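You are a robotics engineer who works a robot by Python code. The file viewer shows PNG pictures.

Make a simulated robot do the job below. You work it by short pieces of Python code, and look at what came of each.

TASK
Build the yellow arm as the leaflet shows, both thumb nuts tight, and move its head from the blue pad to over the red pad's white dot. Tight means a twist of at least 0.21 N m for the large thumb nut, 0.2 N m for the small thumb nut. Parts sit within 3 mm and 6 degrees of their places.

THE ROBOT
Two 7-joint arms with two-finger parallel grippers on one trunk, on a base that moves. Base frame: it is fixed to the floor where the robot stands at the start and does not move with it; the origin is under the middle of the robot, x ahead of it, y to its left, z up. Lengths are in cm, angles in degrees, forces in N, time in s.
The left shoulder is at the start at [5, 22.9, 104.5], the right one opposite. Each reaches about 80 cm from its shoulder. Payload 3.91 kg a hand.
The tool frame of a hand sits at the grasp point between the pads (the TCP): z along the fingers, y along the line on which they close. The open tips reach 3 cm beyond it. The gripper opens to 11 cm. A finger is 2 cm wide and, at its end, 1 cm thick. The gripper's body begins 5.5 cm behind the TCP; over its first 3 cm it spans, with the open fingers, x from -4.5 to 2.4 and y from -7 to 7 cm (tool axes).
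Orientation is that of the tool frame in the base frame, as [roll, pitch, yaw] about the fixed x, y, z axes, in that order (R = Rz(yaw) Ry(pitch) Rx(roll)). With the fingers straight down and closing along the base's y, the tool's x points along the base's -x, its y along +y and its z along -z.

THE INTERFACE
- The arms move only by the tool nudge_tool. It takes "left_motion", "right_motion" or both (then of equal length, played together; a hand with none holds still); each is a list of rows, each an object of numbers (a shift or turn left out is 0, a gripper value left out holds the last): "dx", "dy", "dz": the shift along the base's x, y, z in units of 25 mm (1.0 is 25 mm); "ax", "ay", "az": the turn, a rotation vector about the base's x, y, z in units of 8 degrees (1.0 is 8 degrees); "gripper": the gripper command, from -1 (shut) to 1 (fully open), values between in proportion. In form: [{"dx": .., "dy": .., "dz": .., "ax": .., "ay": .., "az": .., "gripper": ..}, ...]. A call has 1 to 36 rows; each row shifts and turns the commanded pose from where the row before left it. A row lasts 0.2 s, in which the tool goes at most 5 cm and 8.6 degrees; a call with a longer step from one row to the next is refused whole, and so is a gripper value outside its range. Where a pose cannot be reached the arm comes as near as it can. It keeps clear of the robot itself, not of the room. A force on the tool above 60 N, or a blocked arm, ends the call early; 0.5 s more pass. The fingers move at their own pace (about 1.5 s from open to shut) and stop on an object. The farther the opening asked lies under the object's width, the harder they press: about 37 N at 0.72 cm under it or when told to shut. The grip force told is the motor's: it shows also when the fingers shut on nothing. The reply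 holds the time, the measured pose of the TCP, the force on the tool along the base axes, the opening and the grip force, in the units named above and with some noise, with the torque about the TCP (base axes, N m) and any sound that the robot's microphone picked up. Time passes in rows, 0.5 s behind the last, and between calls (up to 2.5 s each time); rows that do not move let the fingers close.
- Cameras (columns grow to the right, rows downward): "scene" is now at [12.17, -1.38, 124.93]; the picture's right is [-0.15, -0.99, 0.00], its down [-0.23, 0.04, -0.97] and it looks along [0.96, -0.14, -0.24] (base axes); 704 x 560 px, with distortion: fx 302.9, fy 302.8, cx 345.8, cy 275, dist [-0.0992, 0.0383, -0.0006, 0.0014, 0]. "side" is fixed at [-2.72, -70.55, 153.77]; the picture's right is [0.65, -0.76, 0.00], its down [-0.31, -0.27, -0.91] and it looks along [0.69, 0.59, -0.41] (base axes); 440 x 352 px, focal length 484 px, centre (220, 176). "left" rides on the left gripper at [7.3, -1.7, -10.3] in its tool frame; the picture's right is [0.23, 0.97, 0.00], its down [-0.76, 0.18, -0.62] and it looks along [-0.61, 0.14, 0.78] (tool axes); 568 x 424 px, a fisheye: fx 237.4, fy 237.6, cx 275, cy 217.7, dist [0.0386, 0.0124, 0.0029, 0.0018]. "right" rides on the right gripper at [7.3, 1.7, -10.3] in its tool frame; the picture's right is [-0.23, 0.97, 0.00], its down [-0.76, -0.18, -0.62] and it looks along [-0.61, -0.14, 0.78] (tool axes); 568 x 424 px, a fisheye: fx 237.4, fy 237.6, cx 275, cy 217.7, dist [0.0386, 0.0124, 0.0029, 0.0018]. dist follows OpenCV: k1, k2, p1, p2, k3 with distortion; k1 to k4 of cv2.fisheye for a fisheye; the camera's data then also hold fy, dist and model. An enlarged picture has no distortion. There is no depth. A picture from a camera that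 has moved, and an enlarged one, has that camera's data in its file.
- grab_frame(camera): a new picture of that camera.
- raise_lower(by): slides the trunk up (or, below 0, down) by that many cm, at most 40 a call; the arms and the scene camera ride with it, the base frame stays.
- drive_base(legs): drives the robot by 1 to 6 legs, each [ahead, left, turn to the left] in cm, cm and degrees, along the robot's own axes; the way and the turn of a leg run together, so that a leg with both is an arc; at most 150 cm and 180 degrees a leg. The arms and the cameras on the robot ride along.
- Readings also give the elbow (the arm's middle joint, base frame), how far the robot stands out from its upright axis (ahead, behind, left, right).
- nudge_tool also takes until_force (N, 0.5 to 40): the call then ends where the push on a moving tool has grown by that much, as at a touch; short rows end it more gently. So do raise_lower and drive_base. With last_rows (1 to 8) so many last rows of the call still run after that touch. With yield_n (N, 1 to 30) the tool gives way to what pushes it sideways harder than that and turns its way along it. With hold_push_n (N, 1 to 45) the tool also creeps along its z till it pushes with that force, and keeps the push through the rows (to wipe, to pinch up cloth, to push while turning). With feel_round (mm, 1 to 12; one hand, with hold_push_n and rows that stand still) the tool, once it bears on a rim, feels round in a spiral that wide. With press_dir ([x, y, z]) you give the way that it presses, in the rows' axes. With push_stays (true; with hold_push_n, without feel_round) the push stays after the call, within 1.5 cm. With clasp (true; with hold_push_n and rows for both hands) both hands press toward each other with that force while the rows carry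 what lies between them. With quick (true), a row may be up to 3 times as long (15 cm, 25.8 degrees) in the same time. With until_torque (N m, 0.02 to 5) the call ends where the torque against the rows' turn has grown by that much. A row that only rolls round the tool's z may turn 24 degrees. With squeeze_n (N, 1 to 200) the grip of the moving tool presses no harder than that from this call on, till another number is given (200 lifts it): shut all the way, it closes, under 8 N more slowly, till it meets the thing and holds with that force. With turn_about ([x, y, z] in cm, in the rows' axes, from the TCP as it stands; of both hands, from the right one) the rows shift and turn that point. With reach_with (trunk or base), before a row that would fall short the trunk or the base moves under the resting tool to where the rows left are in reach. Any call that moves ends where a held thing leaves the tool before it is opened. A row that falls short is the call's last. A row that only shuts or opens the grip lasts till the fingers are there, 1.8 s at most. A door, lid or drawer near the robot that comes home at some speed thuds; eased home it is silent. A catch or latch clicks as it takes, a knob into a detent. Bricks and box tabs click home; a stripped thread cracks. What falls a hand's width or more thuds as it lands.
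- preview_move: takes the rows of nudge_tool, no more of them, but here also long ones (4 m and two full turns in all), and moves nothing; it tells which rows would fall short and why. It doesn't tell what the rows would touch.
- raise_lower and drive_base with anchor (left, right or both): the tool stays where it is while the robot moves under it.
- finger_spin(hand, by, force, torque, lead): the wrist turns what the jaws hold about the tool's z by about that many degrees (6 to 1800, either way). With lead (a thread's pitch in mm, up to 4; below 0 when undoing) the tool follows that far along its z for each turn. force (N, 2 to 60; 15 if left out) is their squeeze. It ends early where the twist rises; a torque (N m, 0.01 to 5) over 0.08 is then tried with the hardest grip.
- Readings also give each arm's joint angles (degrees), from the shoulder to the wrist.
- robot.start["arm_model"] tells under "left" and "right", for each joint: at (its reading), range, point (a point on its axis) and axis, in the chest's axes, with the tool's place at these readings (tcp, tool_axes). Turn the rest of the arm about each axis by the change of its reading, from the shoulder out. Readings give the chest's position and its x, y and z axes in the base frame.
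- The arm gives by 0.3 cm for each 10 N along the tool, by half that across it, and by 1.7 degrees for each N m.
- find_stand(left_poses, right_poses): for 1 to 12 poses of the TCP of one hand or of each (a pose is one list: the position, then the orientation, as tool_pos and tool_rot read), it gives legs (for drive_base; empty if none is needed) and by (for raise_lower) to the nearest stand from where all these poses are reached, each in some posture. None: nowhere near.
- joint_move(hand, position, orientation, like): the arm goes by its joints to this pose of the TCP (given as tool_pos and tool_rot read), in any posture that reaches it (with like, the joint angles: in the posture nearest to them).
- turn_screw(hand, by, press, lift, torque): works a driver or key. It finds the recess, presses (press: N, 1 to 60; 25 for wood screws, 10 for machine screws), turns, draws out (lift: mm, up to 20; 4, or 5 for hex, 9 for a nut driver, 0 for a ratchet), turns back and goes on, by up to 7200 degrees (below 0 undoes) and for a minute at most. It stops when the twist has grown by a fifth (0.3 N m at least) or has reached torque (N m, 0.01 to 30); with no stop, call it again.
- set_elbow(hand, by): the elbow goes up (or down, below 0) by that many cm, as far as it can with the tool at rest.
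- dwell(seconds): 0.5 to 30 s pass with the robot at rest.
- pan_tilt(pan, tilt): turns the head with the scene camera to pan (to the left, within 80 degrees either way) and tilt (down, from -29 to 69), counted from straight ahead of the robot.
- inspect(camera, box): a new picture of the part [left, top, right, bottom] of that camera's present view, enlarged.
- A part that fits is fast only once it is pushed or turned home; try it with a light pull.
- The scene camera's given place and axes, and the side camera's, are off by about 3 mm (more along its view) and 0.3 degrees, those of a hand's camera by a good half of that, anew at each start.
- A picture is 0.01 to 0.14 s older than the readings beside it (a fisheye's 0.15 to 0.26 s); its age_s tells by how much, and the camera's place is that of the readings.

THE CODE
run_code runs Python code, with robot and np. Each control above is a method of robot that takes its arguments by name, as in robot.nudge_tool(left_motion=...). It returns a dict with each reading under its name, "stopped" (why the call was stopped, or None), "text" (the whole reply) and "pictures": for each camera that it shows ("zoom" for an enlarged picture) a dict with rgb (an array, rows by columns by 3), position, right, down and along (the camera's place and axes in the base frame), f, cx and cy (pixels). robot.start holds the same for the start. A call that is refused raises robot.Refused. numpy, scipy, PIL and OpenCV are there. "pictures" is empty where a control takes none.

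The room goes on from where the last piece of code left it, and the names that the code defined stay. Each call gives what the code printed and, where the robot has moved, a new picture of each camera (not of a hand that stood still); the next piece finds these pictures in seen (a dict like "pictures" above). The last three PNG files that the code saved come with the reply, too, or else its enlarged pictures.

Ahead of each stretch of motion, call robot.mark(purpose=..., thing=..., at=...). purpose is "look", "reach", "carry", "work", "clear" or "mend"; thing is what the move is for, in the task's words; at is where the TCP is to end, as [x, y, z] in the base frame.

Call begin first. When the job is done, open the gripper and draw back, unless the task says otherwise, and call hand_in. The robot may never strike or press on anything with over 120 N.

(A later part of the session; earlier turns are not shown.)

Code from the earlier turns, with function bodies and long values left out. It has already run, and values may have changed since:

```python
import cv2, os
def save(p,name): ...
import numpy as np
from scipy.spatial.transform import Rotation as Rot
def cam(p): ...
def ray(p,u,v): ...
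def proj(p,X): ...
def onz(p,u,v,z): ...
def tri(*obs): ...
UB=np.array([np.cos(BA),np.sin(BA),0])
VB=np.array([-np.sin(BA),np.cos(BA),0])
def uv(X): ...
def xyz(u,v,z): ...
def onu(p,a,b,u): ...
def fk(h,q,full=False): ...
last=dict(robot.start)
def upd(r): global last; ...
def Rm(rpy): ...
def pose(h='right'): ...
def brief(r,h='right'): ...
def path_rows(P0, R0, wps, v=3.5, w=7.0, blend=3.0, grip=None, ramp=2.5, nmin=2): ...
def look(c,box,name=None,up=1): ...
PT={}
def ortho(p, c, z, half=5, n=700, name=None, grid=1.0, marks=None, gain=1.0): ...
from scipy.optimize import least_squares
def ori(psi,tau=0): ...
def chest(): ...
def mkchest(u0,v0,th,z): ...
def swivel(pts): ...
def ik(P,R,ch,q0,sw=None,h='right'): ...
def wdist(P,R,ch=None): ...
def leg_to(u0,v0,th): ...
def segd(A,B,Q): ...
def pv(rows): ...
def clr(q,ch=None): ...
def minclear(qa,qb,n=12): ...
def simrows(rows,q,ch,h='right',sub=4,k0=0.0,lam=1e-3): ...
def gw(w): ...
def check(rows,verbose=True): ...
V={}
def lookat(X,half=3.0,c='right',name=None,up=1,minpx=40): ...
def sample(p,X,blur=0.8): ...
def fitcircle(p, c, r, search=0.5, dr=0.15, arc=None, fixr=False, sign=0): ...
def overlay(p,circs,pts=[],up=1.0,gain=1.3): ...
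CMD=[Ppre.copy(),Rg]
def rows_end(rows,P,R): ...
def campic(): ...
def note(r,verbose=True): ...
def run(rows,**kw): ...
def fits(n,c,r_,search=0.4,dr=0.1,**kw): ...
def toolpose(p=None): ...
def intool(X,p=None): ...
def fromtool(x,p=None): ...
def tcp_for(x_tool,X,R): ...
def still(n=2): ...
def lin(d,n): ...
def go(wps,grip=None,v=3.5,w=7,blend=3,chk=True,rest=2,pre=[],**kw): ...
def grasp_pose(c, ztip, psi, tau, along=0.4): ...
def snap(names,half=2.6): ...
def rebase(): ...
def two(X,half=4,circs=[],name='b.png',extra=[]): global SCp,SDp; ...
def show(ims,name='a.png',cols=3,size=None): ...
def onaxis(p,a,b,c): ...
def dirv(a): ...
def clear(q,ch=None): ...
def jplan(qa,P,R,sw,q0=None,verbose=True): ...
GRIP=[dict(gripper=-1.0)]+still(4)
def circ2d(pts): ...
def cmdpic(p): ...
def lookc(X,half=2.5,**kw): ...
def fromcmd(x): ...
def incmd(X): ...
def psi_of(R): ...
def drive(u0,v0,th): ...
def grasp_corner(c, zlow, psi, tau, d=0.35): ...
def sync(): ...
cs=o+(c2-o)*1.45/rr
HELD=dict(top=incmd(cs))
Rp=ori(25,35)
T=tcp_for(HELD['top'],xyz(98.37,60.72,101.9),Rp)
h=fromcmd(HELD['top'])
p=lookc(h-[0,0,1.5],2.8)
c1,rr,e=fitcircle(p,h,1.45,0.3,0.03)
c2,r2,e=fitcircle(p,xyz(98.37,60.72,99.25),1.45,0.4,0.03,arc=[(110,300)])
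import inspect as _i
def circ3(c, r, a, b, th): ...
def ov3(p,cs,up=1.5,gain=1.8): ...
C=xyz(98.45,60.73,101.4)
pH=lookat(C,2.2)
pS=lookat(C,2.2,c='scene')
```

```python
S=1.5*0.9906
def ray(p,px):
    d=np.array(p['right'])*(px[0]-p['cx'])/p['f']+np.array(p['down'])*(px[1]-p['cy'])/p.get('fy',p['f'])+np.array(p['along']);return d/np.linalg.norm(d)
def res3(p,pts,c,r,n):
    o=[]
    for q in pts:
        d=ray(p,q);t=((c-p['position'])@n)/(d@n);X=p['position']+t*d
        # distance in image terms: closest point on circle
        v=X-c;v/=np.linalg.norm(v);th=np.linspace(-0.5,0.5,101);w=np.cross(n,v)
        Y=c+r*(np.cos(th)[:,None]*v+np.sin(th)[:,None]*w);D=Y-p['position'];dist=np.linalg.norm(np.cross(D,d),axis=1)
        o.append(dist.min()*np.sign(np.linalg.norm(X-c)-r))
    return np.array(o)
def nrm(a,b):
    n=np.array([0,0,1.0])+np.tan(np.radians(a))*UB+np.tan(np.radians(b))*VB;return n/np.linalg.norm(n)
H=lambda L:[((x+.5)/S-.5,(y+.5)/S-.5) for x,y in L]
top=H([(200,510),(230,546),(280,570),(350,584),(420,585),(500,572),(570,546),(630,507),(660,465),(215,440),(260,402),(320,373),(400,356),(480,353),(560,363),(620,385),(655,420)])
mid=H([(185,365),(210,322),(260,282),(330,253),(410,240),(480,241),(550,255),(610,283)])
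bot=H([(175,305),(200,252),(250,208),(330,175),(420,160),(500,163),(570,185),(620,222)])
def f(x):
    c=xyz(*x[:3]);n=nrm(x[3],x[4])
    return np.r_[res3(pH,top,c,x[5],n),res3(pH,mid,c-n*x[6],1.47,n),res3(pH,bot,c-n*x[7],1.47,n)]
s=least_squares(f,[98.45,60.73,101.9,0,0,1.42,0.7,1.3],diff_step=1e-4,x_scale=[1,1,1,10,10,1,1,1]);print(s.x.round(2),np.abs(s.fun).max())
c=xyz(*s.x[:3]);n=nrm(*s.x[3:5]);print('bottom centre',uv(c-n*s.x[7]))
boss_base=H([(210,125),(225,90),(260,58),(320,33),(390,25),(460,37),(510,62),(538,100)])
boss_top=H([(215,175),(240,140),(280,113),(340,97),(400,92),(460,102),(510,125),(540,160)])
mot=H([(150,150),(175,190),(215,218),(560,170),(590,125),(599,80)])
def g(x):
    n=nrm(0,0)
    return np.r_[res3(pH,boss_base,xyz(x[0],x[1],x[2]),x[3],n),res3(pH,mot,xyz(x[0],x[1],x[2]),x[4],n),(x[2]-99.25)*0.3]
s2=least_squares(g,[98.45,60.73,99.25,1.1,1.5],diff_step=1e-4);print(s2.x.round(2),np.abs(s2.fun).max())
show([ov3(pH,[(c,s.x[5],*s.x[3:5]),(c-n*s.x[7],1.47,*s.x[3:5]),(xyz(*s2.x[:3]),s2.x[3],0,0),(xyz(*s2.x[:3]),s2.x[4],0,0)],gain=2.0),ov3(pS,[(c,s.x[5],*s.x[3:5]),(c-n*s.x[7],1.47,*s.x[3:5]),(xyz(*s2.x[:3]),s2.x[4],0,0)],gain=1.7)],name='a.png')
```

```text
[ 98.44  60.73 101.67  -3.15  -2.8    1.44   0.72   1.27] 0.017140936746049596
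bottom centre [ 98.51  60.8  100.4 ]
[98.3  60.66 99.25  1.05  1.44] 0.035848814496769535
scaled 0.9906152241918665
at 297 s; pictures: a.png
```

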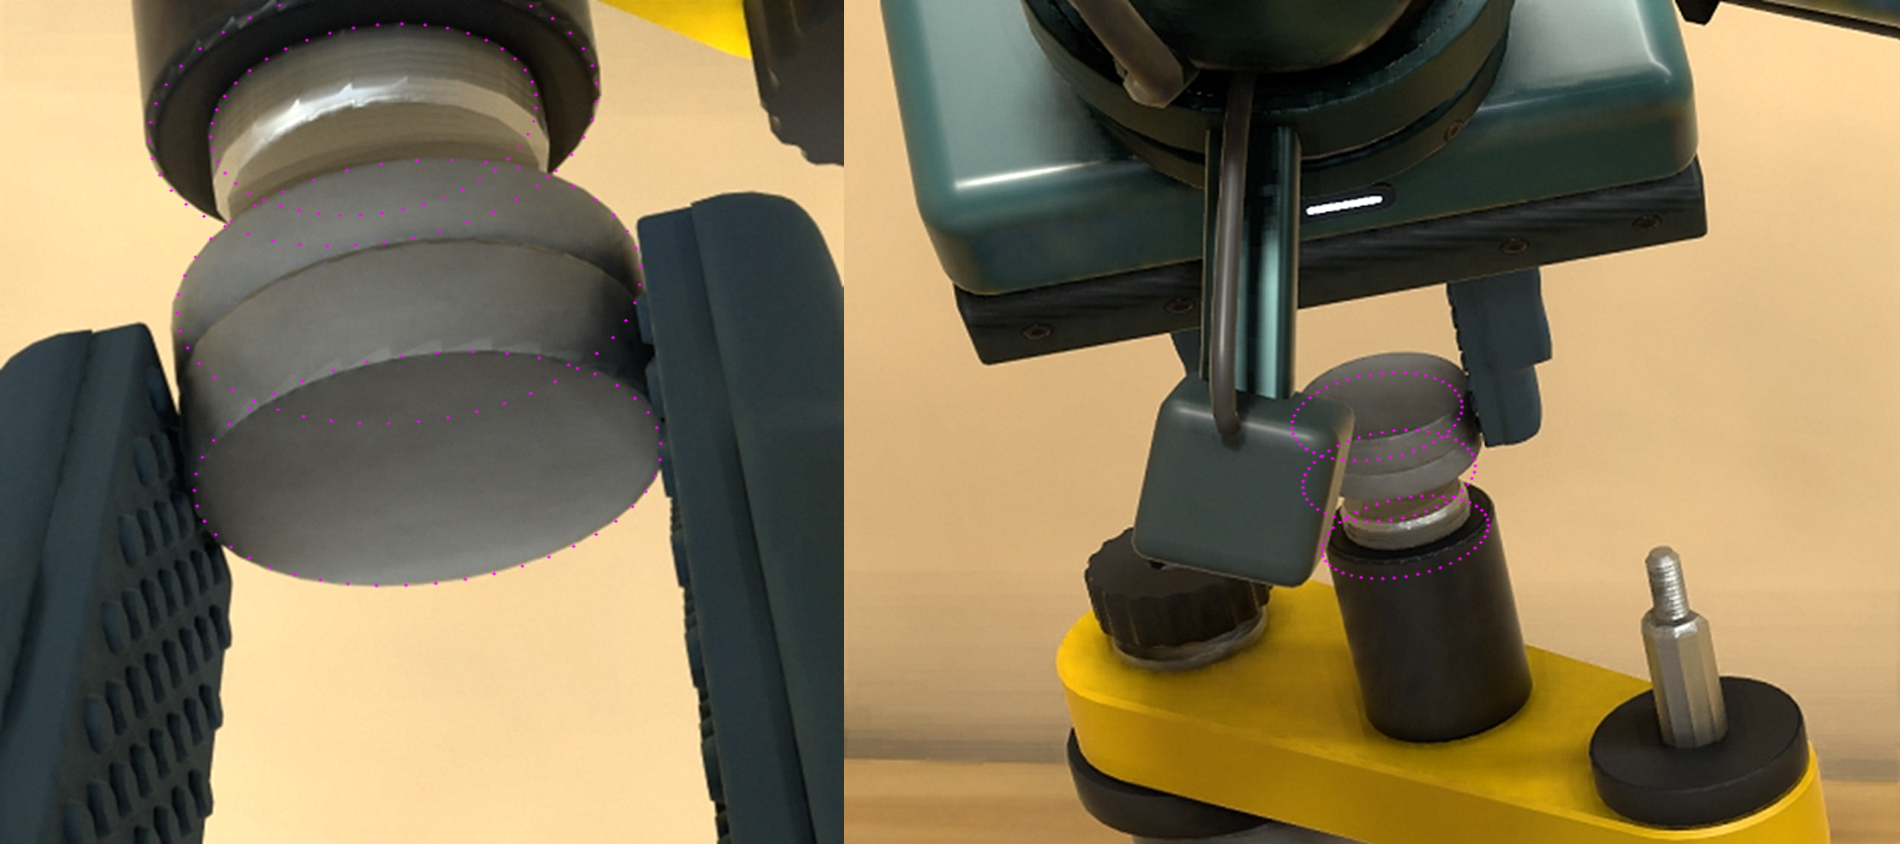

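```python
Bc=c-n*s.x[7]                      # cap bottom centre (measured frame)
Pm,Rm=toolpose(pH) if False else toolpose()
xb=incmd(Bc+(CMD[0]-Pm)*0)       # in commanded frame
dR=Rot.from_rotvec(np.cross(n,[0,0,1.0]))
print(np.degrees(uv(dR.as_rotvec())))
R1=dR*CMD[1]
B1=fromcmd(xb)+xyz(-0.07,-0.09,-0.2)
P1=tcp_for(xb,B1,R1)
robot.mark(purpose='carry',thing='grey cap',at=list(P1+[0,0,-1.0]))
rows=path_rows(CMD[0],CMD[1],[(P1,R1)],v=1.0,w=2.0,blend=0,grip=None)+lin([0,0,-1.4],7)
print(len(rows));check(rows);pv(rows)
r=run(rows,until_force=12)
```

```text
[-2.8   3.14  0.  ]
12
rows 12 clear {'leaf': 7.3, 'wall': 13.4, 'left': 19.7, 'shelf': 14.8} maxerr 0.0 q end [  67.   65.  -61.   74. -126.   77. -128.]
preview: every row is in reach
Traceback (most recent call last):
  File "code99", line 13, in <module>
    r=run(rows,until_force=12)
  File "code31", line 36, in run
    else: note(r)
          ~~~~^^^
  File "code31", line 23, in note
    upd(r);P,R=pose();p=campic();Tm=CMD[1].as_matrix()
               ~~~~^^
  File "code10", line 9, in pose
    def pose(h='right'): return np.array(last[h+'_tool_pos'],float),Rm(last[h+'_tool_rot'])
                                                                    ~~^^^^^^^^^^^^^^^^^^^^^
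TypeError: 'scipy.spatial.transform._rotation.Rotation' object is not callable
at 300 s; pictures: scene, right, side
```

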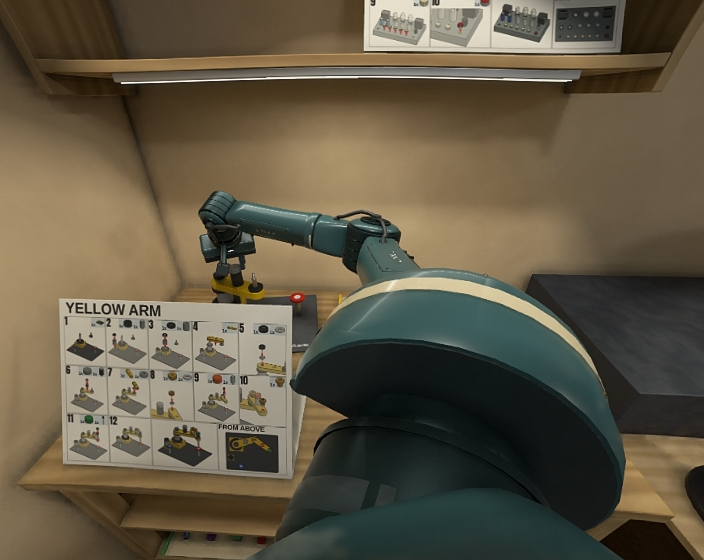

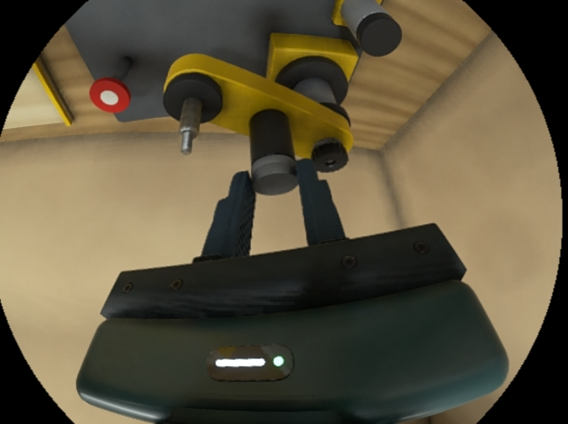

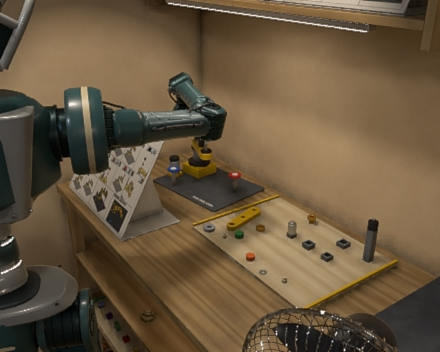

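```python
def Rm(rpy): return Rot.from_euler('xyz',rpy,degrees=True)
print(last['text'])
```

```text
clock: 300.0
left_tool_pos: [22.53, 61.18, 106.07]
left_tool_rot: [-180.0, 0.1, -124.1]
left_wrist_force: [-0.1, -0.4, 0.1]
left_moment: [-0.02, -0.02, -0.02]
left_width: 11.02
left_finger_force: 0.1
left_joint angles: [113.2, 83.1, -104.3, 138.4, -81.7, 93.7, -124.7]
left_elbow: [-7.36, 58.83, 122.7]
right_tool_pos: [108.81, 34.74, 102.35]
right_tool_rot: [-178.8, 31.2, -168.5]
right_wrist_force: [2.8, 1.6, 3.8]
right_moment: [0.12, -0.14, 0.02]
right_width: 2.87
right_finger_force: 37.4
right_joint angles: [67.4, 65.3, -61.0, 74.0, -126.3, 76.4, -127.6]
right_elbow: [83.45, 7.41, 116.45]
right joints allow a turn about the tool's z of: [320.0, -40.0]
trunk travel left (down, up): [-43.0, 7.3]
robot x, y, heading: [30.97, 20.27, 55.9]
stands out: [59.0, 29.5, 59.7, 59.8]
chest position: [31.05, 20.26, 120.93]
chest axes: [[0.5605, 0.8282, 0.0001], [-0.8282, 0.5605, -0.0002], [-0.0002, 0.0, 1.0]]
head pan, tilt: [-67.9, 32.0]
at 300 s; pictures: none, as the robot has not moved
```

```python
def ray(p,u,v):
    f=p['f'];fy=p.get('fy',f);K=np.array([[f,0,p['cx']],[0,fy,p['cy']],[0,0,1.]]);d=p.get('dist');q=np.array([[[u,v]]],float)
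    if d is None: x,y=(u-p['cx'])/f,(v-p['cy'])/fy
    elif len(d)==4: x,y=cv2.fisheye.undistortPoints(q,K,np.array(d,float))[0,0]
    else: x,y=cv2.undistortPoints(q,K,np.array(d,float))[0,0]
    D=np.array(p['right'])*x+np.array(p['down'])*y+np.array(p['along']);return np.array(p['position'],float),D/np.linalg.norm(D)
def res3(p,pts,c,r,n):
    o=[]
    for q in pts:
        d=ray(p,*q)[1];t=((c-p['position'])@n)/(d@n);X=p['position']+t*d
        v=X-c;v/=np.linalg.norm(v);th=np.linspace(-0.5,0.5,201);w=np.cross(n,v)
        Y=c+r*(np.cos(th)[:,None]*v+np.sin(th)[:,None]*w);D=Y-p['position'];dist=np.linalg.norm(np.cross(D,d),axis=1)
        o.append(dist.min()*np.sign(np.linalg.norm(X-c)-r))
    return np.array(o)
note(last)
C=xyz(98.45,60.73,99.8)
pH=lookat(C,2.4); pS=lookat(C,2.2,c='scene')
show([ov3(pH,[],gain=2.2,up=1.2),ov3(pS,[],gain=1.8,up=1.2)],name='a.png')
```

```text
t 300.0 uv [ 97.07  60.2  102.35] meas-cmd [-0.12  0.03  0.06] rot err [ 0.26 -0.14 -0.06] cam-cmd(tool) [  7.29   1.68 -10.41] F [2.33 2.23 3.8 ] M [ 0.15 -0.11  0.02] w 2.87 gf 37.4
   q [67.4, 65.3, -61.0, 74.0, -126.3, 76.4, -127.6] elbow [ 79.13  27.52 116.45] chest z 120.93 stopped: None
at 300 s; pictures: a.png
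```

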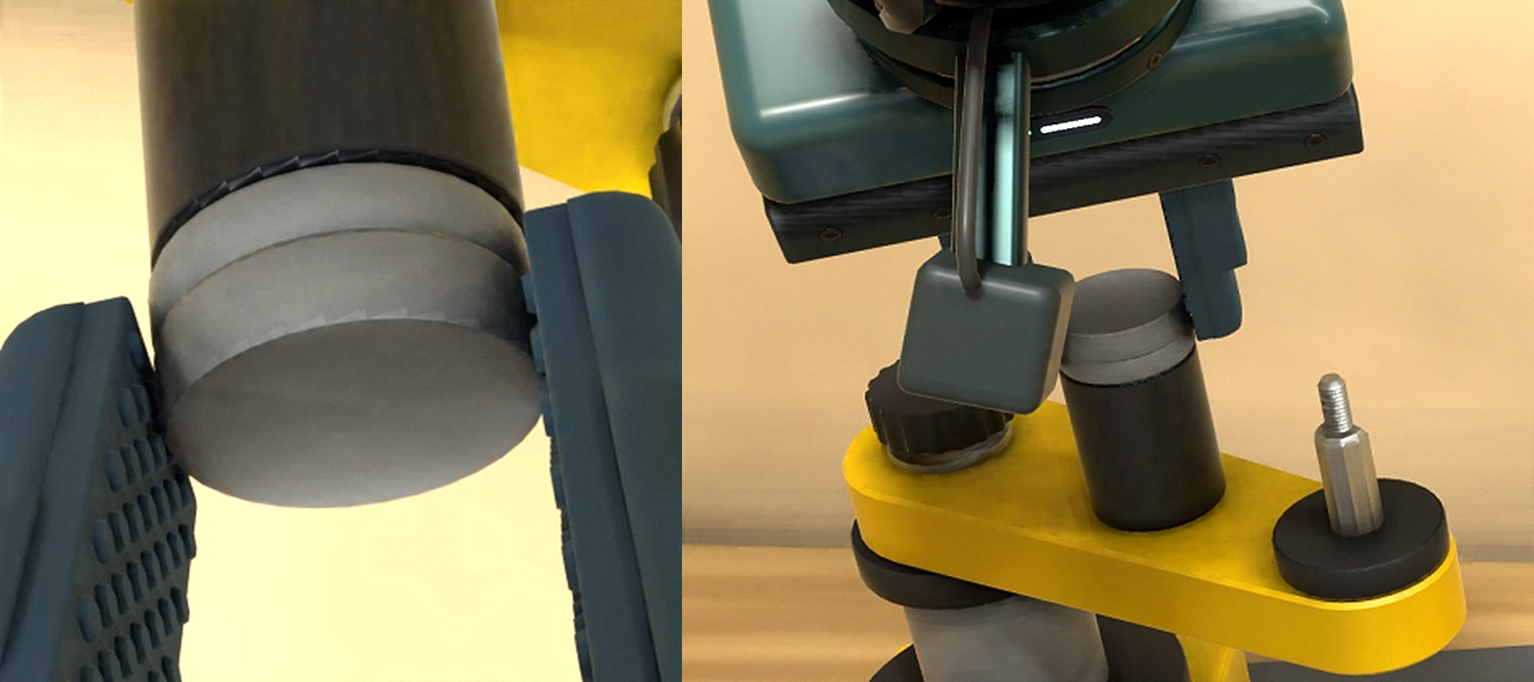

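```python
robot.mark(purpose='work',thing='grey cap',at=list(CMD[0]+[0,0,-0.3]))
r=run(lin(xyz(0.03,0.04,-0.6),4),until_force=11)
pH=lookat(C,2.4); pS=lookat(C,2.2,c='scene')
show([ov3(pH,[],gain=2.2,up=1.2),ov3(pS,[],gain=1.8,up=1.2)],name='a.png')
```

```text
t 301.0 uv [ 97.07  60.19 102.33] meas-cmd [-0.14 -0.02  0.64] rot err [ 0.7  -0.26 -0.05] cam-cmd(tool) [  7.08   1.55 -10.92] F [ 2.18  1.17 12.5 ] M [ 0.21 -0.03  0.  ] w 2.87 gf 37.2
   q [67.1, 65.4, -60.9, 74.0, -126.2, 75.8, -127.5] elbow [ 78.97  27.93 116.27] chest z 120.99 stopped: None
   >> heard: snap
at 301 s; pictures: scene, side, a.png
```

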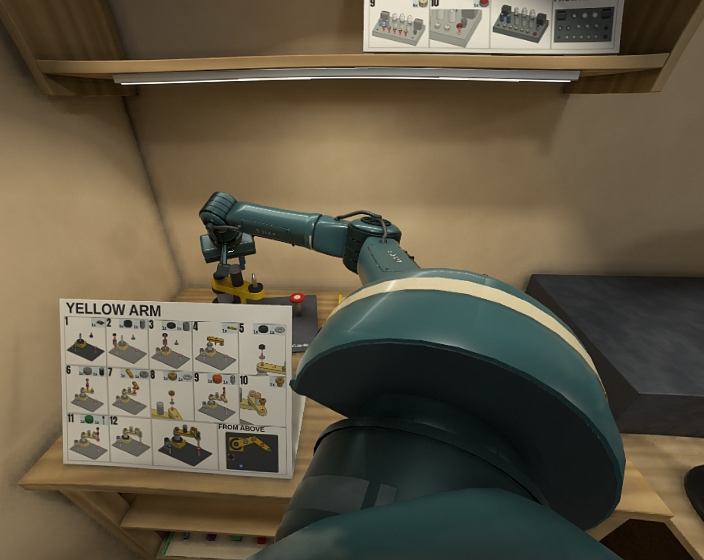

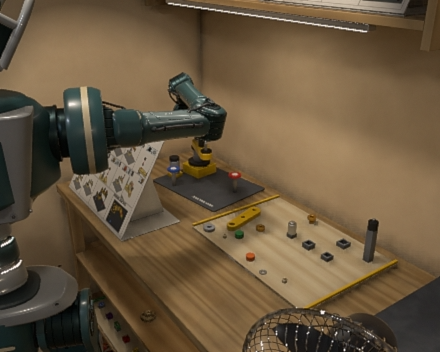

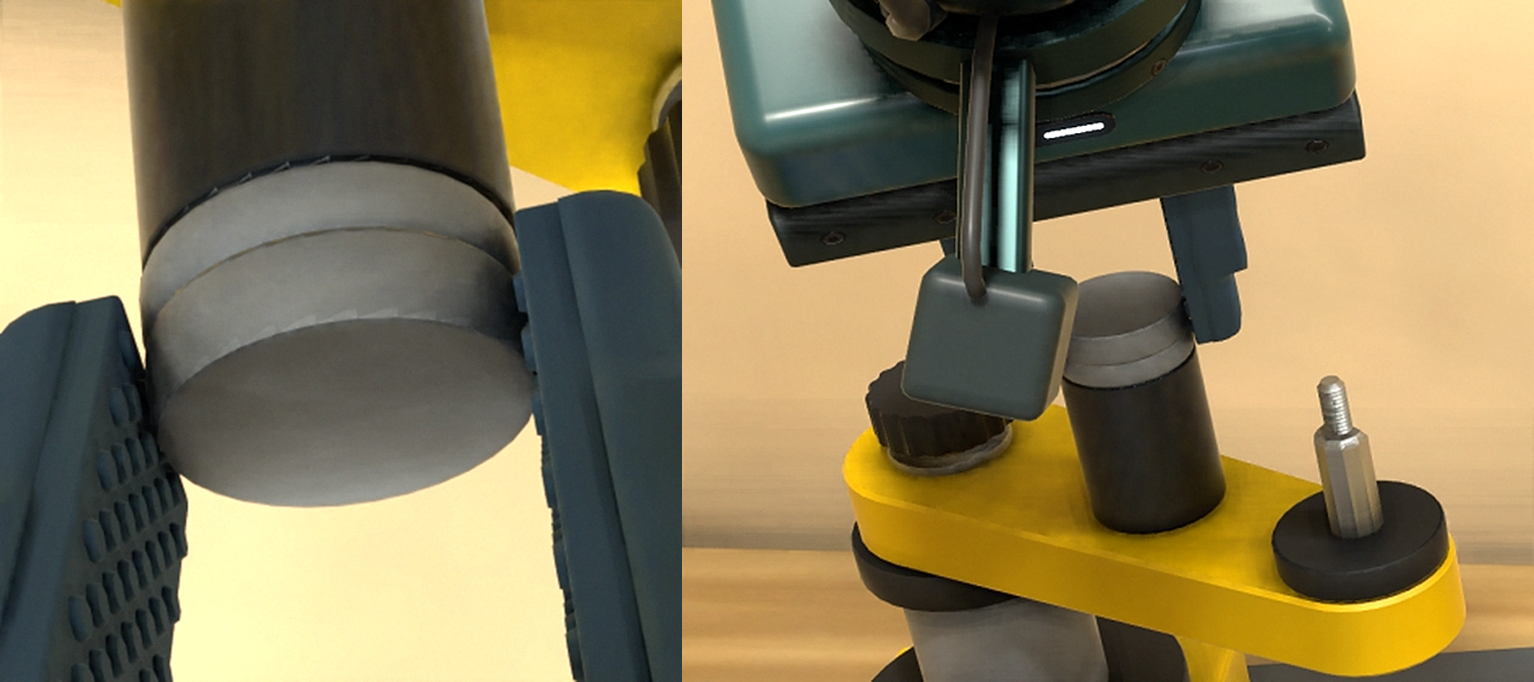

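```python
ST=xyz(96.3,55.4,98.0)
pStud1=lookat(ST,3.0)
ims=[overlay(pStud1,[],gain=1.6)]
for b in [(103,365,150,412),(148,367,197,420),(193,369,243,423)]:
    ims.append(look('scene',b)['rgb'])
show(ims,'a.png',cols=2,size=750)
```

```text
at 301 s; pictures: a.png
```

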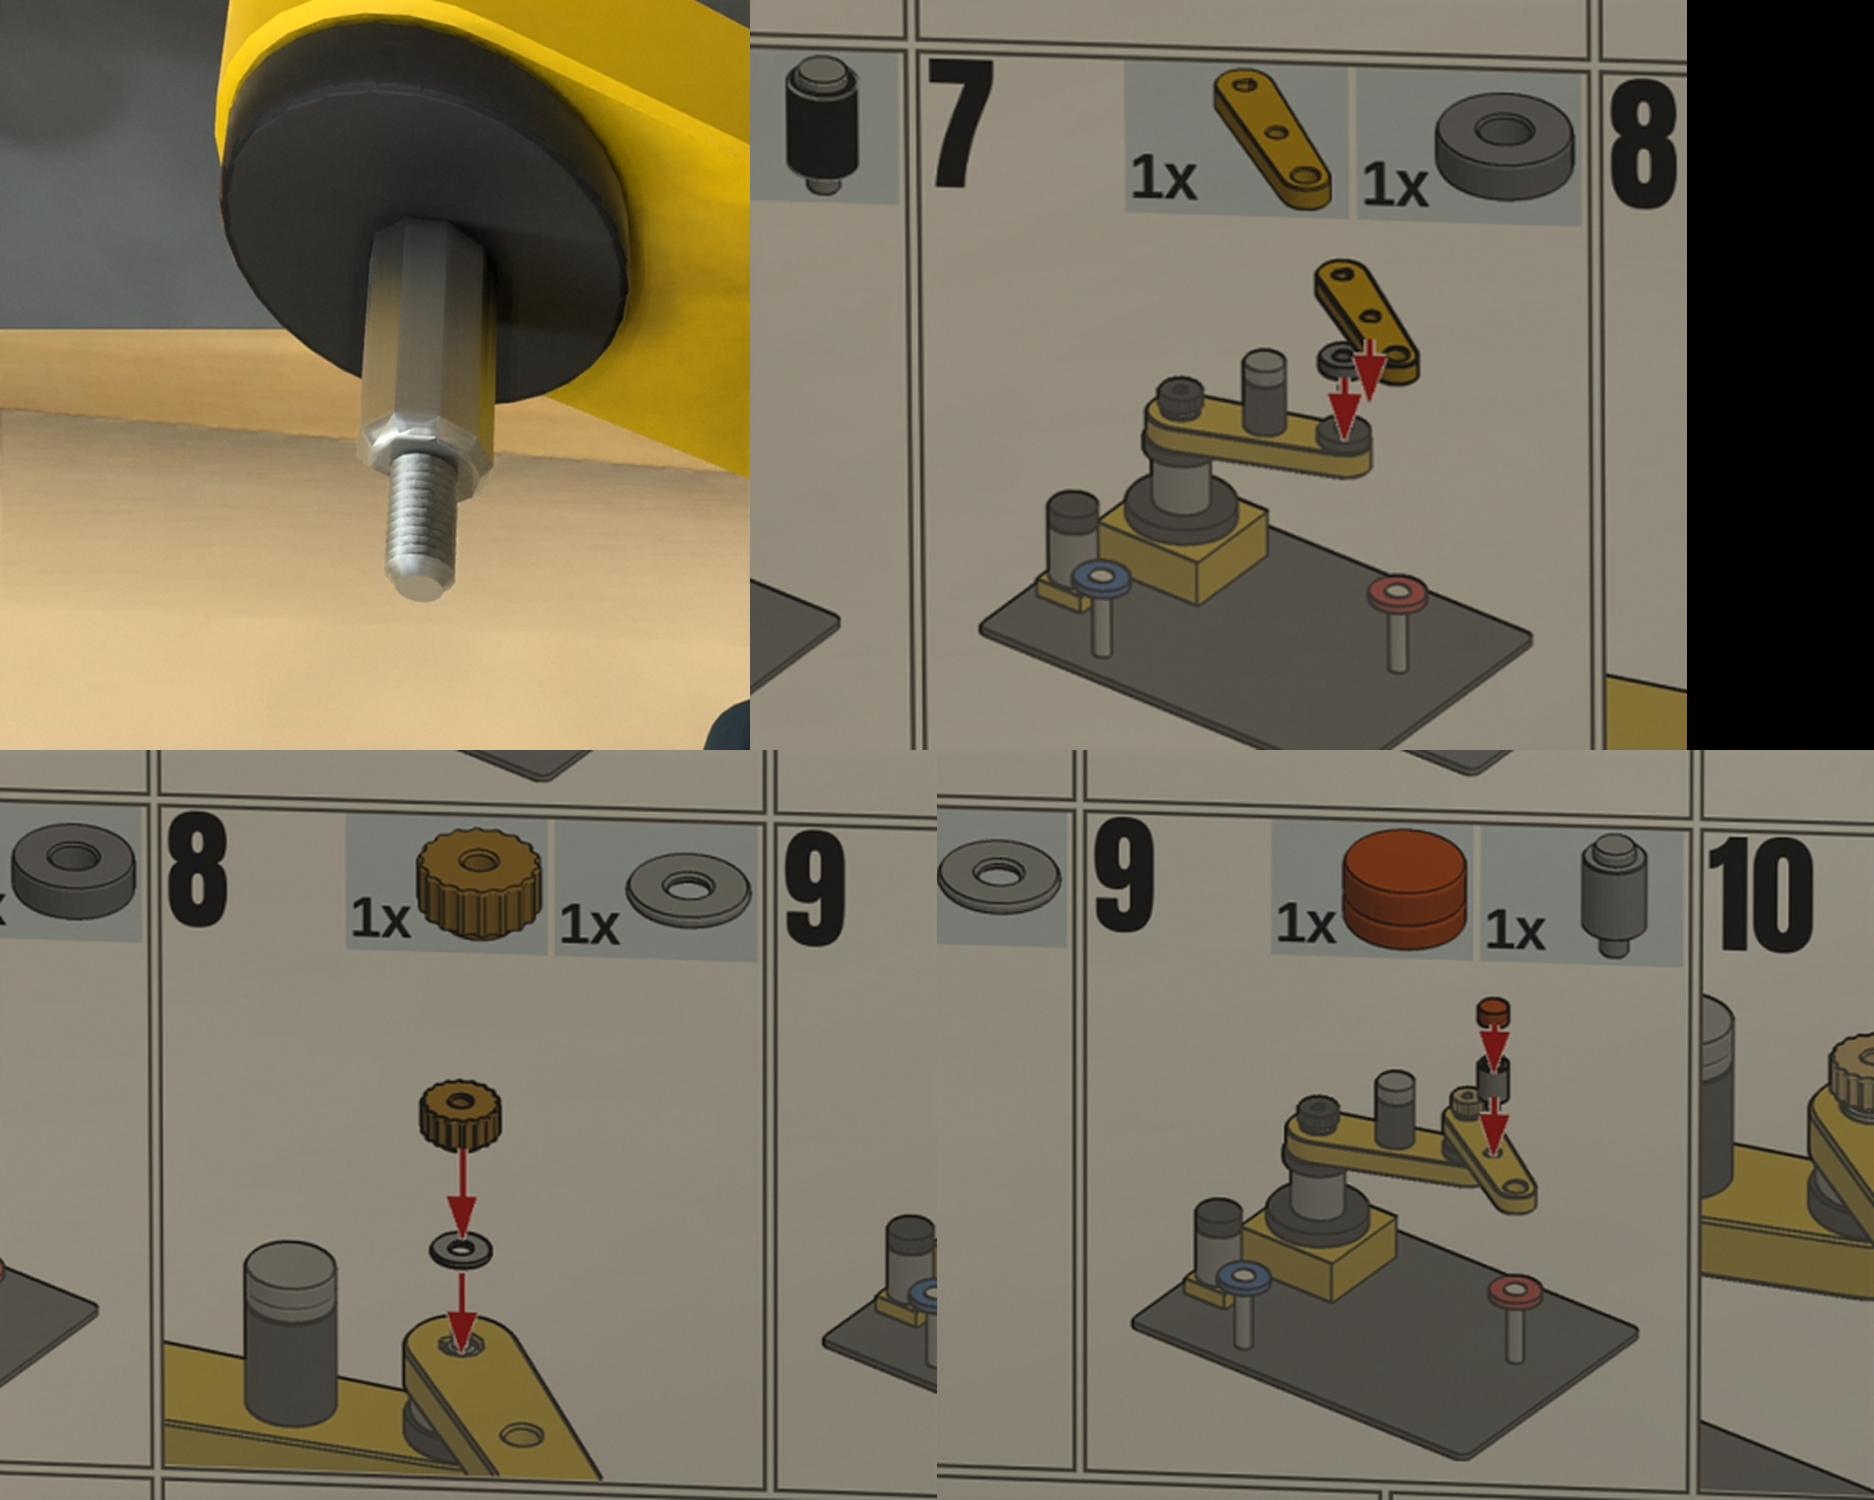

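```python
print({k:uv(v) for k,v in PT.items()})
p=lookat(xyz(90,22,83),17,c='side');show([overlay(p,[],up=2.5,gain=1.4)],'a.png')
sync()
P0,R0c=CMD
z=R0c.as_matrix()[:,2]
RING=xyz(81.3,30.7,83.8)
for psi in [-90,-105]:
    wps=[(P0-z*2.0+[0,0,1.5],None),(xyz(91,46,107),ori(-25,15)),(xyz(83,33,99),ori(psi+15,3)),(xyz(81.3,30.7,90.5),ori(psi,0))]
    pre=[dict(gripper=gw(5.0))]+still(1)
    rows=pre+path_rows(P0,R0c,wps,v=3.5,w=7.5,blend=3)+still(2)
    check(rows);pv(rows)
```

```text
{'motorL': array([105.83,   2.76,  89.32]), 'motorK': array([97.28,  1.05, 88.9 ]), 'probe': array([106.3 ,  -5.61,  94.74]), 'spacer': array([89.91, -3.31, 87.04]), 'capG': array([100.44,  -8.61,  84.05]), 'capK': array([103.03,   9.2 ,  84.2 ]), 'nutL': array([104.35,  32.6 ,  84.3 ]), 'disc': array([106.72,  25.75,  83.8 ]), 'bush': array([108.04,  16.62,  85.03]), 'motorS': array([97.85, 14.31, 87.61]), 'washB': array([102.1 ,  16.61,  83.  ]), 'washF': array([80.72,  5.88, 82.86]), 'nutS': array([93.02, 21.77, 84.19]), 'l1D': array([90.92, 15.54, 84.8 ]), 'l1M': array([88.66,  9.78, 84.8 ]), 'stud': array([87.04,  4.64, 89.49]), 'l2D': array([98.51, 30.66, 83.78]), 'l2M': array([92.33, 28.92, 84.32]), 'l2E': array([87.24, 27.52, 84.17]), 'ring': array([81.59, 30.89, 83.61]), 'capGreen': array([86.14, 22.68, 83.96]), 'capO': array([81.78, 12.29, 83.88]), 'socket': array([92.05, 68.3 , 83.8 ]), 'blue': array([87.8, 61.5, 88.8]), 'red': array([101.9,  46.1,  88.8]), 'motorL_set': array([92.14, 68.8 , 89.01]), 'post': array([100.68,  66.56,  96.6 ]), 'l1Dset': array([100.74,  66.51,  95.12]), 'l1Mset': array([98.43, 60.84, 95.1 ]), 'motorKset': array([98.37, 60.7 , 99.22])}
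rows 24 clear {'leaf': 5.5, 'wall': 13.4, 'left': 19.6, 'shelf': 10.1} maxerr 0.0 q end [ 53. 111. -87. 116. -93.  55. -13.]
preview: every row is in reach
rows 26 clear {'leaf': 4.7, 'wall': 13.4, 'left': 19.6, 'shelf': 10.0} maxerr 0.0 q end [ 53. 111. -87. 116. -93.  55.   2.]
preview: every row is in reach
at 301 s; pictures: scene, side, a.png
```

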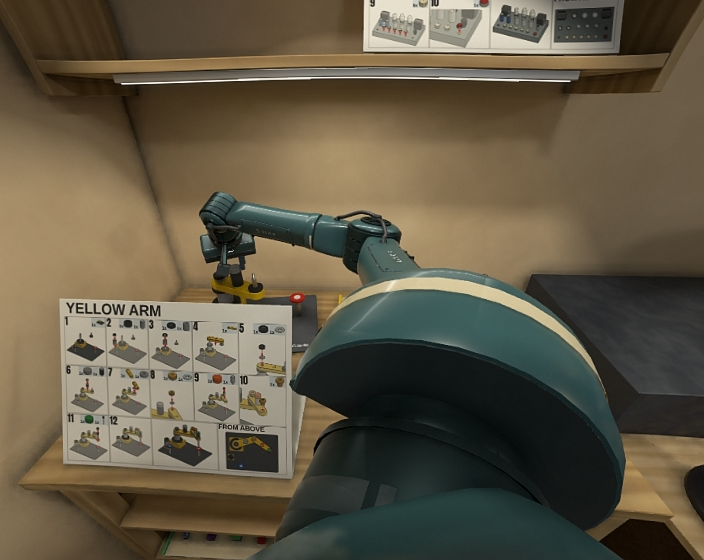

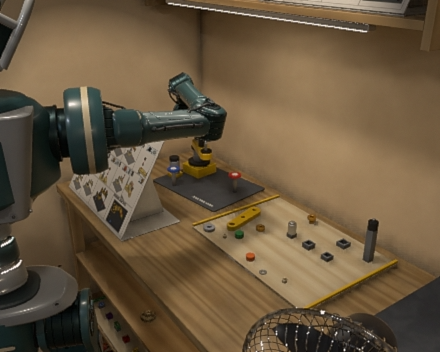

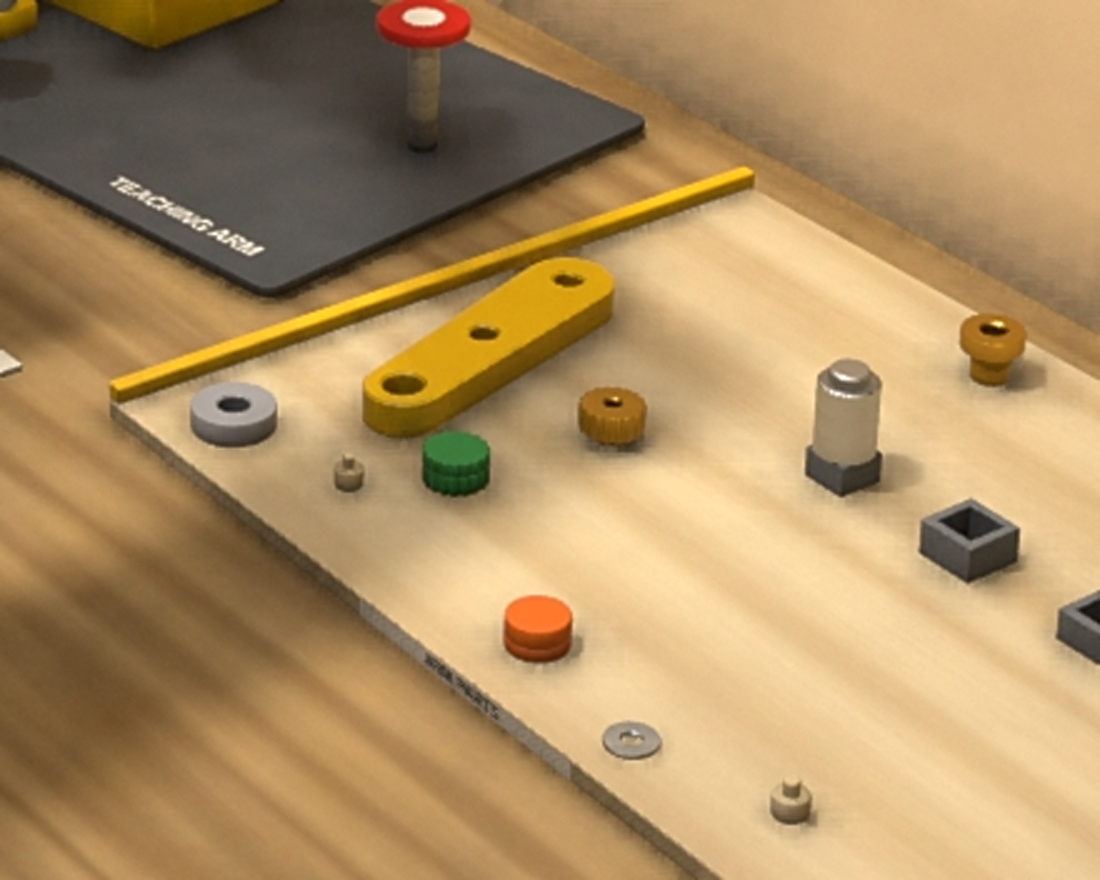

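```python
psi=-90
robot.mark(purpose='clear',thing='grey cap',at=list(P0-z*2.0+[0,0,2.0]))
wps=[(P0-z*2.0+[0,0,2.0],None),(xyz(91,46,107.5),ori(-25,15)),(xyz(83,33,99.5),ori(psi+15,3)),(xyz(81.3,30.7,90.8),ori(psi,0))]
rows=path_rows(P0,R0c,wps,v=3.5,w=7.5,blend=3)+still(2)
r=run([dict(gripper=gw(5.0))])
robot.mark(purpose='reach',thing='grey ring',at=list(xyz(81.3,30.7,86.05)))
r=run(rows)
sync()
PT['ring']=xyz(81.3,30.7,83.8)
pR=lookat(PT['ring'],3.0)
cc,rr,e=fitcircle(pR,PT['ring'],1.65,0.6,0.2);print(uv(cc),rr,e)
c2,r2,e2=fitcircle(pR,cc,0.65,0.3,0.15);print(uv(c2),r2,e2)
two(PT['ring'],5,extra=[overlay(pR,[(cc,rr),(c2,r2)])])
```

```text
t 302.2 uv [ 97.21  60.1  102.3 ] meas-cmd [ 0.1  -0.05 -0.09] rot err [0.18 0.1  0.13] cam-cmd(tool) [  7.22   1.7  -10.21] F [ 0.34 -0.12  0.  ] M [ 0.02  0.   -0.01] w 4.97 gf 0.1
   q [67.1, 65.5, -60.9, 74.0, -126.1, 75.6, -127.4] elbow [ 78.97  27.93 116.27] chest z 120.95 stopped: None
t 306.9 uv [81.31 30.79 90.05] meas-cmd [ 0.01  0.09 -0.75] rot err [1.  0.5 0.4] cam-cmd(tool) [ 7.14  1.71 -9.62] F [ 0.22 -0.46  0.8 ] M [-0.    0.02  0.  ] w 4.97 gf 0.1
   q [51.1, 110.8, -87.2, 116.0, -91.9, 53.0, -14.4] elbow [ 73.87   7.19 126.47] chest z 120.96 stopped: None
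[80.83 30.59 83.8 ] 1.6525230574985983 0.003669884976081363
[80.84 30.62 83.8 ] 0.637213125544601 0.002231634932376465
scaled 0.7711038961038961
at 307 s; pictures: scene, right, side, b.png
```

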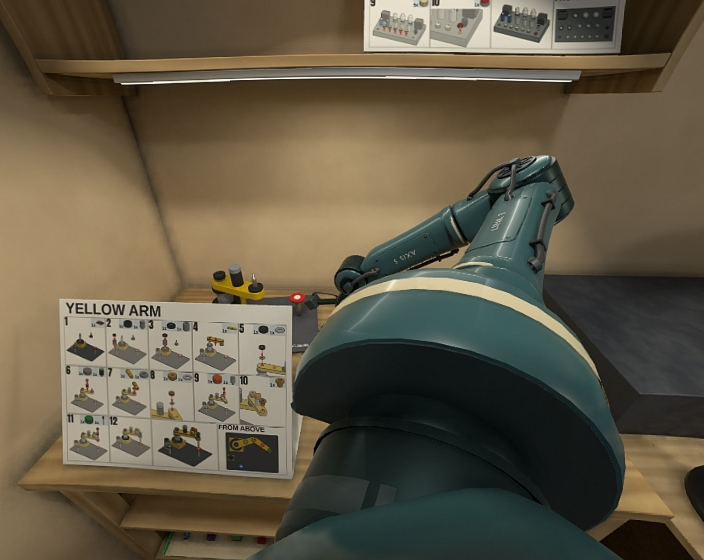

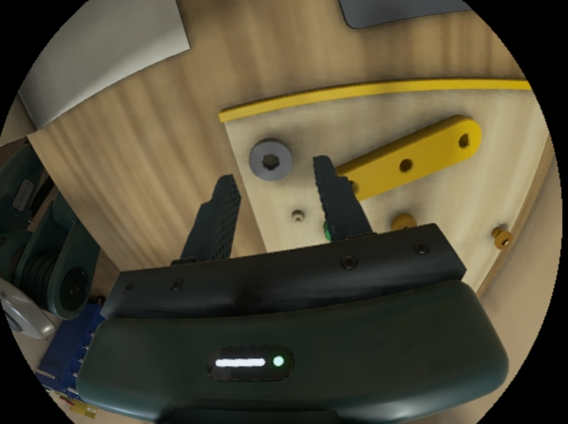

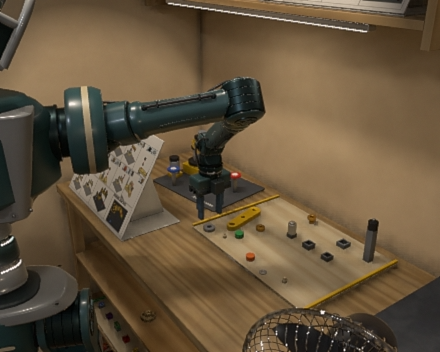

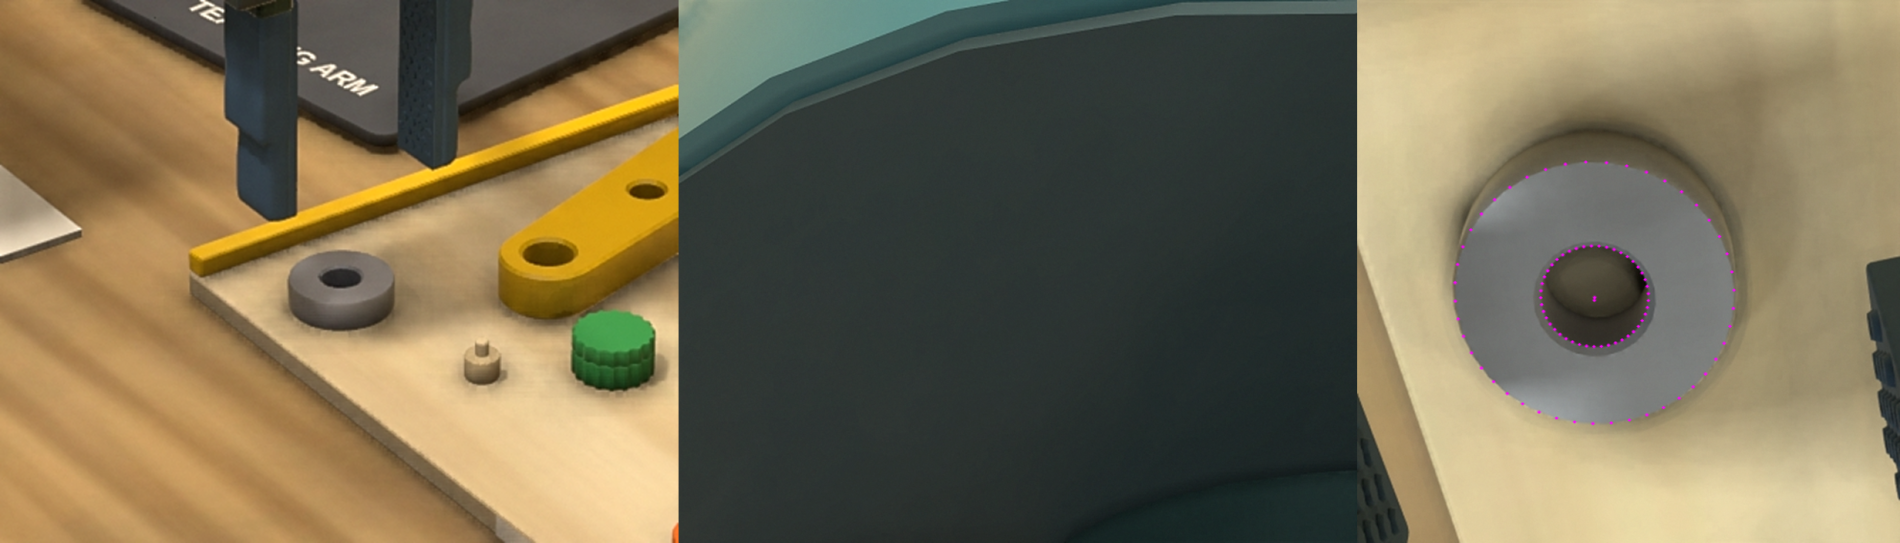

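```python
V['l2D']=[lookat(xyz(98.2,30.6,84.2),2.6)];V['l2M']=[lookat(xyz(92.0,28.8,84.2),2.6)]
ims=fits('l2D',xyz(98.1,30.6,84.2),0.65,search=0.6,dr=0.1)+fits('l2M',xyz(91.9,28.8,84.2),0.55,search=0.6,dr=0.12)
show(ims,'a.png')
cc,rr,e=fitcircle(pR,xyz(80.83,30.6,83.9),1.65,0.3,0.1);print(uv(cc),rr)
G=np.array([cc[0],cc[1],86.05])
robot.mark(purpose='reach',thing='grey ring',at=list(G))
r=go([(G+[0,0,1.8],ori(-90,0)),(G,None)],v=1.6,blend=1.0,rest=1)
r=run(GRIP)
pR2=lookat(xyz(80.83,30.6,83.9),3.0)
cc,rr,e=fitcircle(pR2,xyz(80.83,30.6,83.9),1.65,0.4,0.1);print(uv(cc),rr,e,incmd(cc),intool(cc,pR2))
show([overlay(pR2,[(cc,rr)])],'b.png')
```

```text
l2D [98.26 30.28 84.2 ] 0.749 0.012
  l2M [91.49 28.61 84.2 ] 0.573 0.001
[80.84 30.63 83.9 ] 1.6427303326374285
rows 7 clear {'leaf': 7.3, 'wall': 25.5, 'left': 44.7, 'shelf': 14.2} maxerr 0.0 q end [ 49. 106. -91. 114. -97.  48.  -9.]
preview: every row is in reach
t 308.4 uv [80.83 30.67 86.11] meas-cmd [-0.01  0.03  0.06] rot err [ 0.   0.  -0.1] cam-cmd(tool) [  7.27   1.73 -10.23] F [-0.41 -0.   -0.6 ] M [-0.01  0.01 -0.01] w 4.97 gf 0.1
   q [48.0, 105.8, -90.9, 113.6, -97.3, 47.8, -9.4] elbow [ 75.39   9.11 125.31] chest z 120.96 stopped: None
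t 310.0 uv [80.91 30.51 86.  ] meas-cmd [ 0.07 -0.12 -0.05] rot err [ 0.   0.  -0.1] cam-cmd(tool) [  7.15   1.78 -10.36] F [ 0.7   0.49 -0.7 ] M [ 0.02 -0.    0.03] w 3.24 gf 37.7
   q [48.0, 105.9, -90.8, 113.6, -97.3, 47.8, -9.5] elbow [ 75.39   9.11 125.31] chest z 120.96 stopped: None
[80.94 30.57 83.9 ] 1.6503915971379508 0.0042074288284722 [-0.07  0.1   2.15] [ 0.05 -0.01  2.22]
at 310 s; pictures: scene, right, side, a.png, b.png
```

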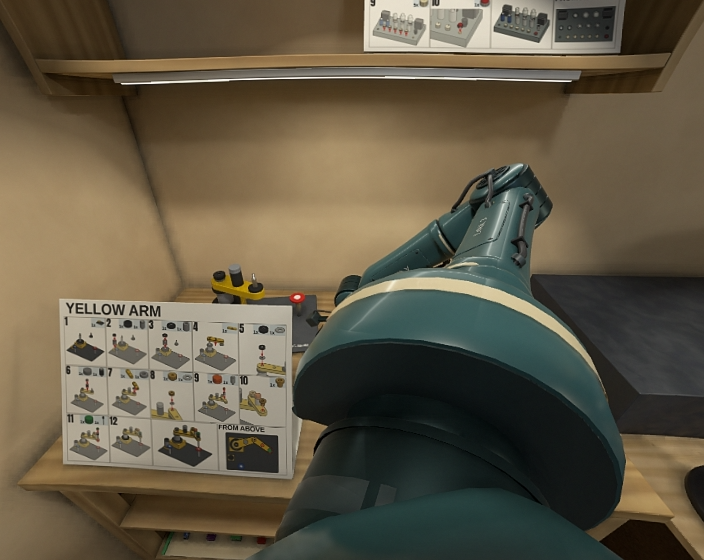

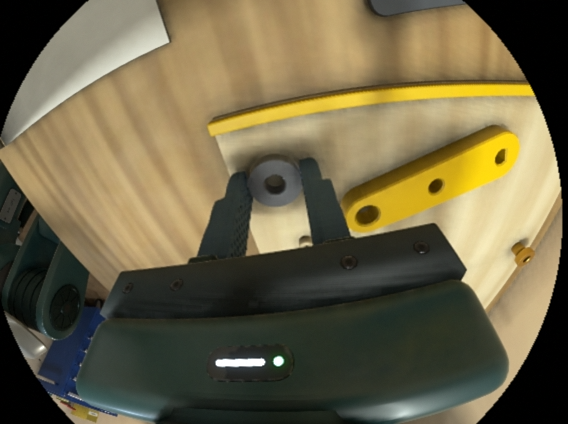

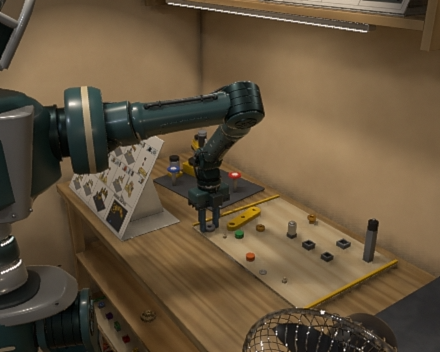

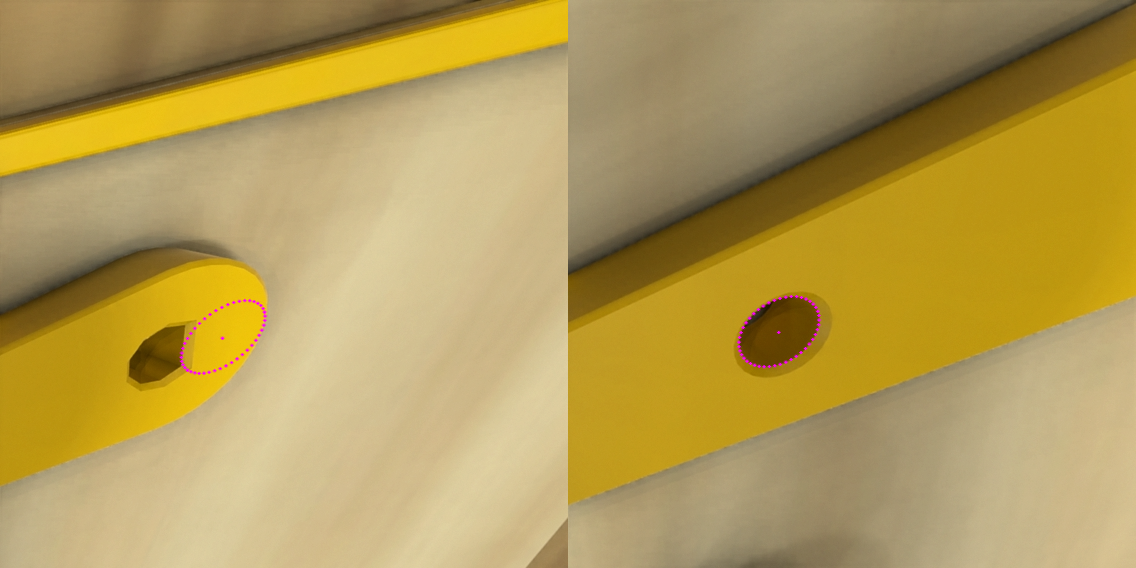

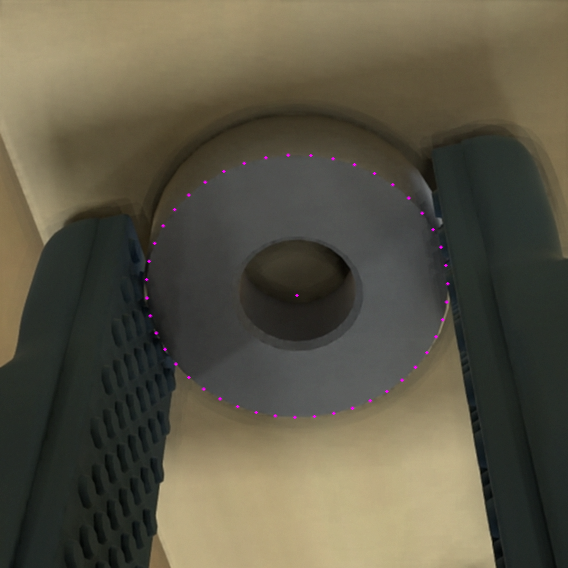

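```python
HELD={'top':np.array([0.02,0.0,2.2])}
V['l2D'].append(lookat(xyz(97.2,30.3,84.4),2.6));V['l2M'].append(lookat(xyz(91.5,28.6,84.4),2.6));V['l2E']=[lookat(xyz(86.5,27.2,84.4),2.6)]
pL=campic()
show([overlay(V[k][-1],[]) for k in ['l2E','l2M','l2D']],'a.png')
STUD=xyz(96.3,55.4,99.9)
P0,R0c=CMD
for psi in [-110]:
    wps=[(P0+[0,0,5],None),(xyz(88,40,103),ori(-100,0)),(STUD+xyz(-1.5,-3,5.5),ori(psi,0)),(STUD+[0,0,4.1],None)]
    rows=path_rows(P0,R0c,wps,v=3.5,w=7.5,blend=3)+still(2)
    check(rows);pv(rows)
```

```text
rows 16 clear {'leaf': 4.6, 'wall': 10.8, 'left': 21.1, 'shelf': 10.6} maxerr 0.0 q end [  76.   58.  -56.   49. -110.  101.  -14.]
preview: every row is in reach
at 310 s; pictures: scene, side, a.png
```

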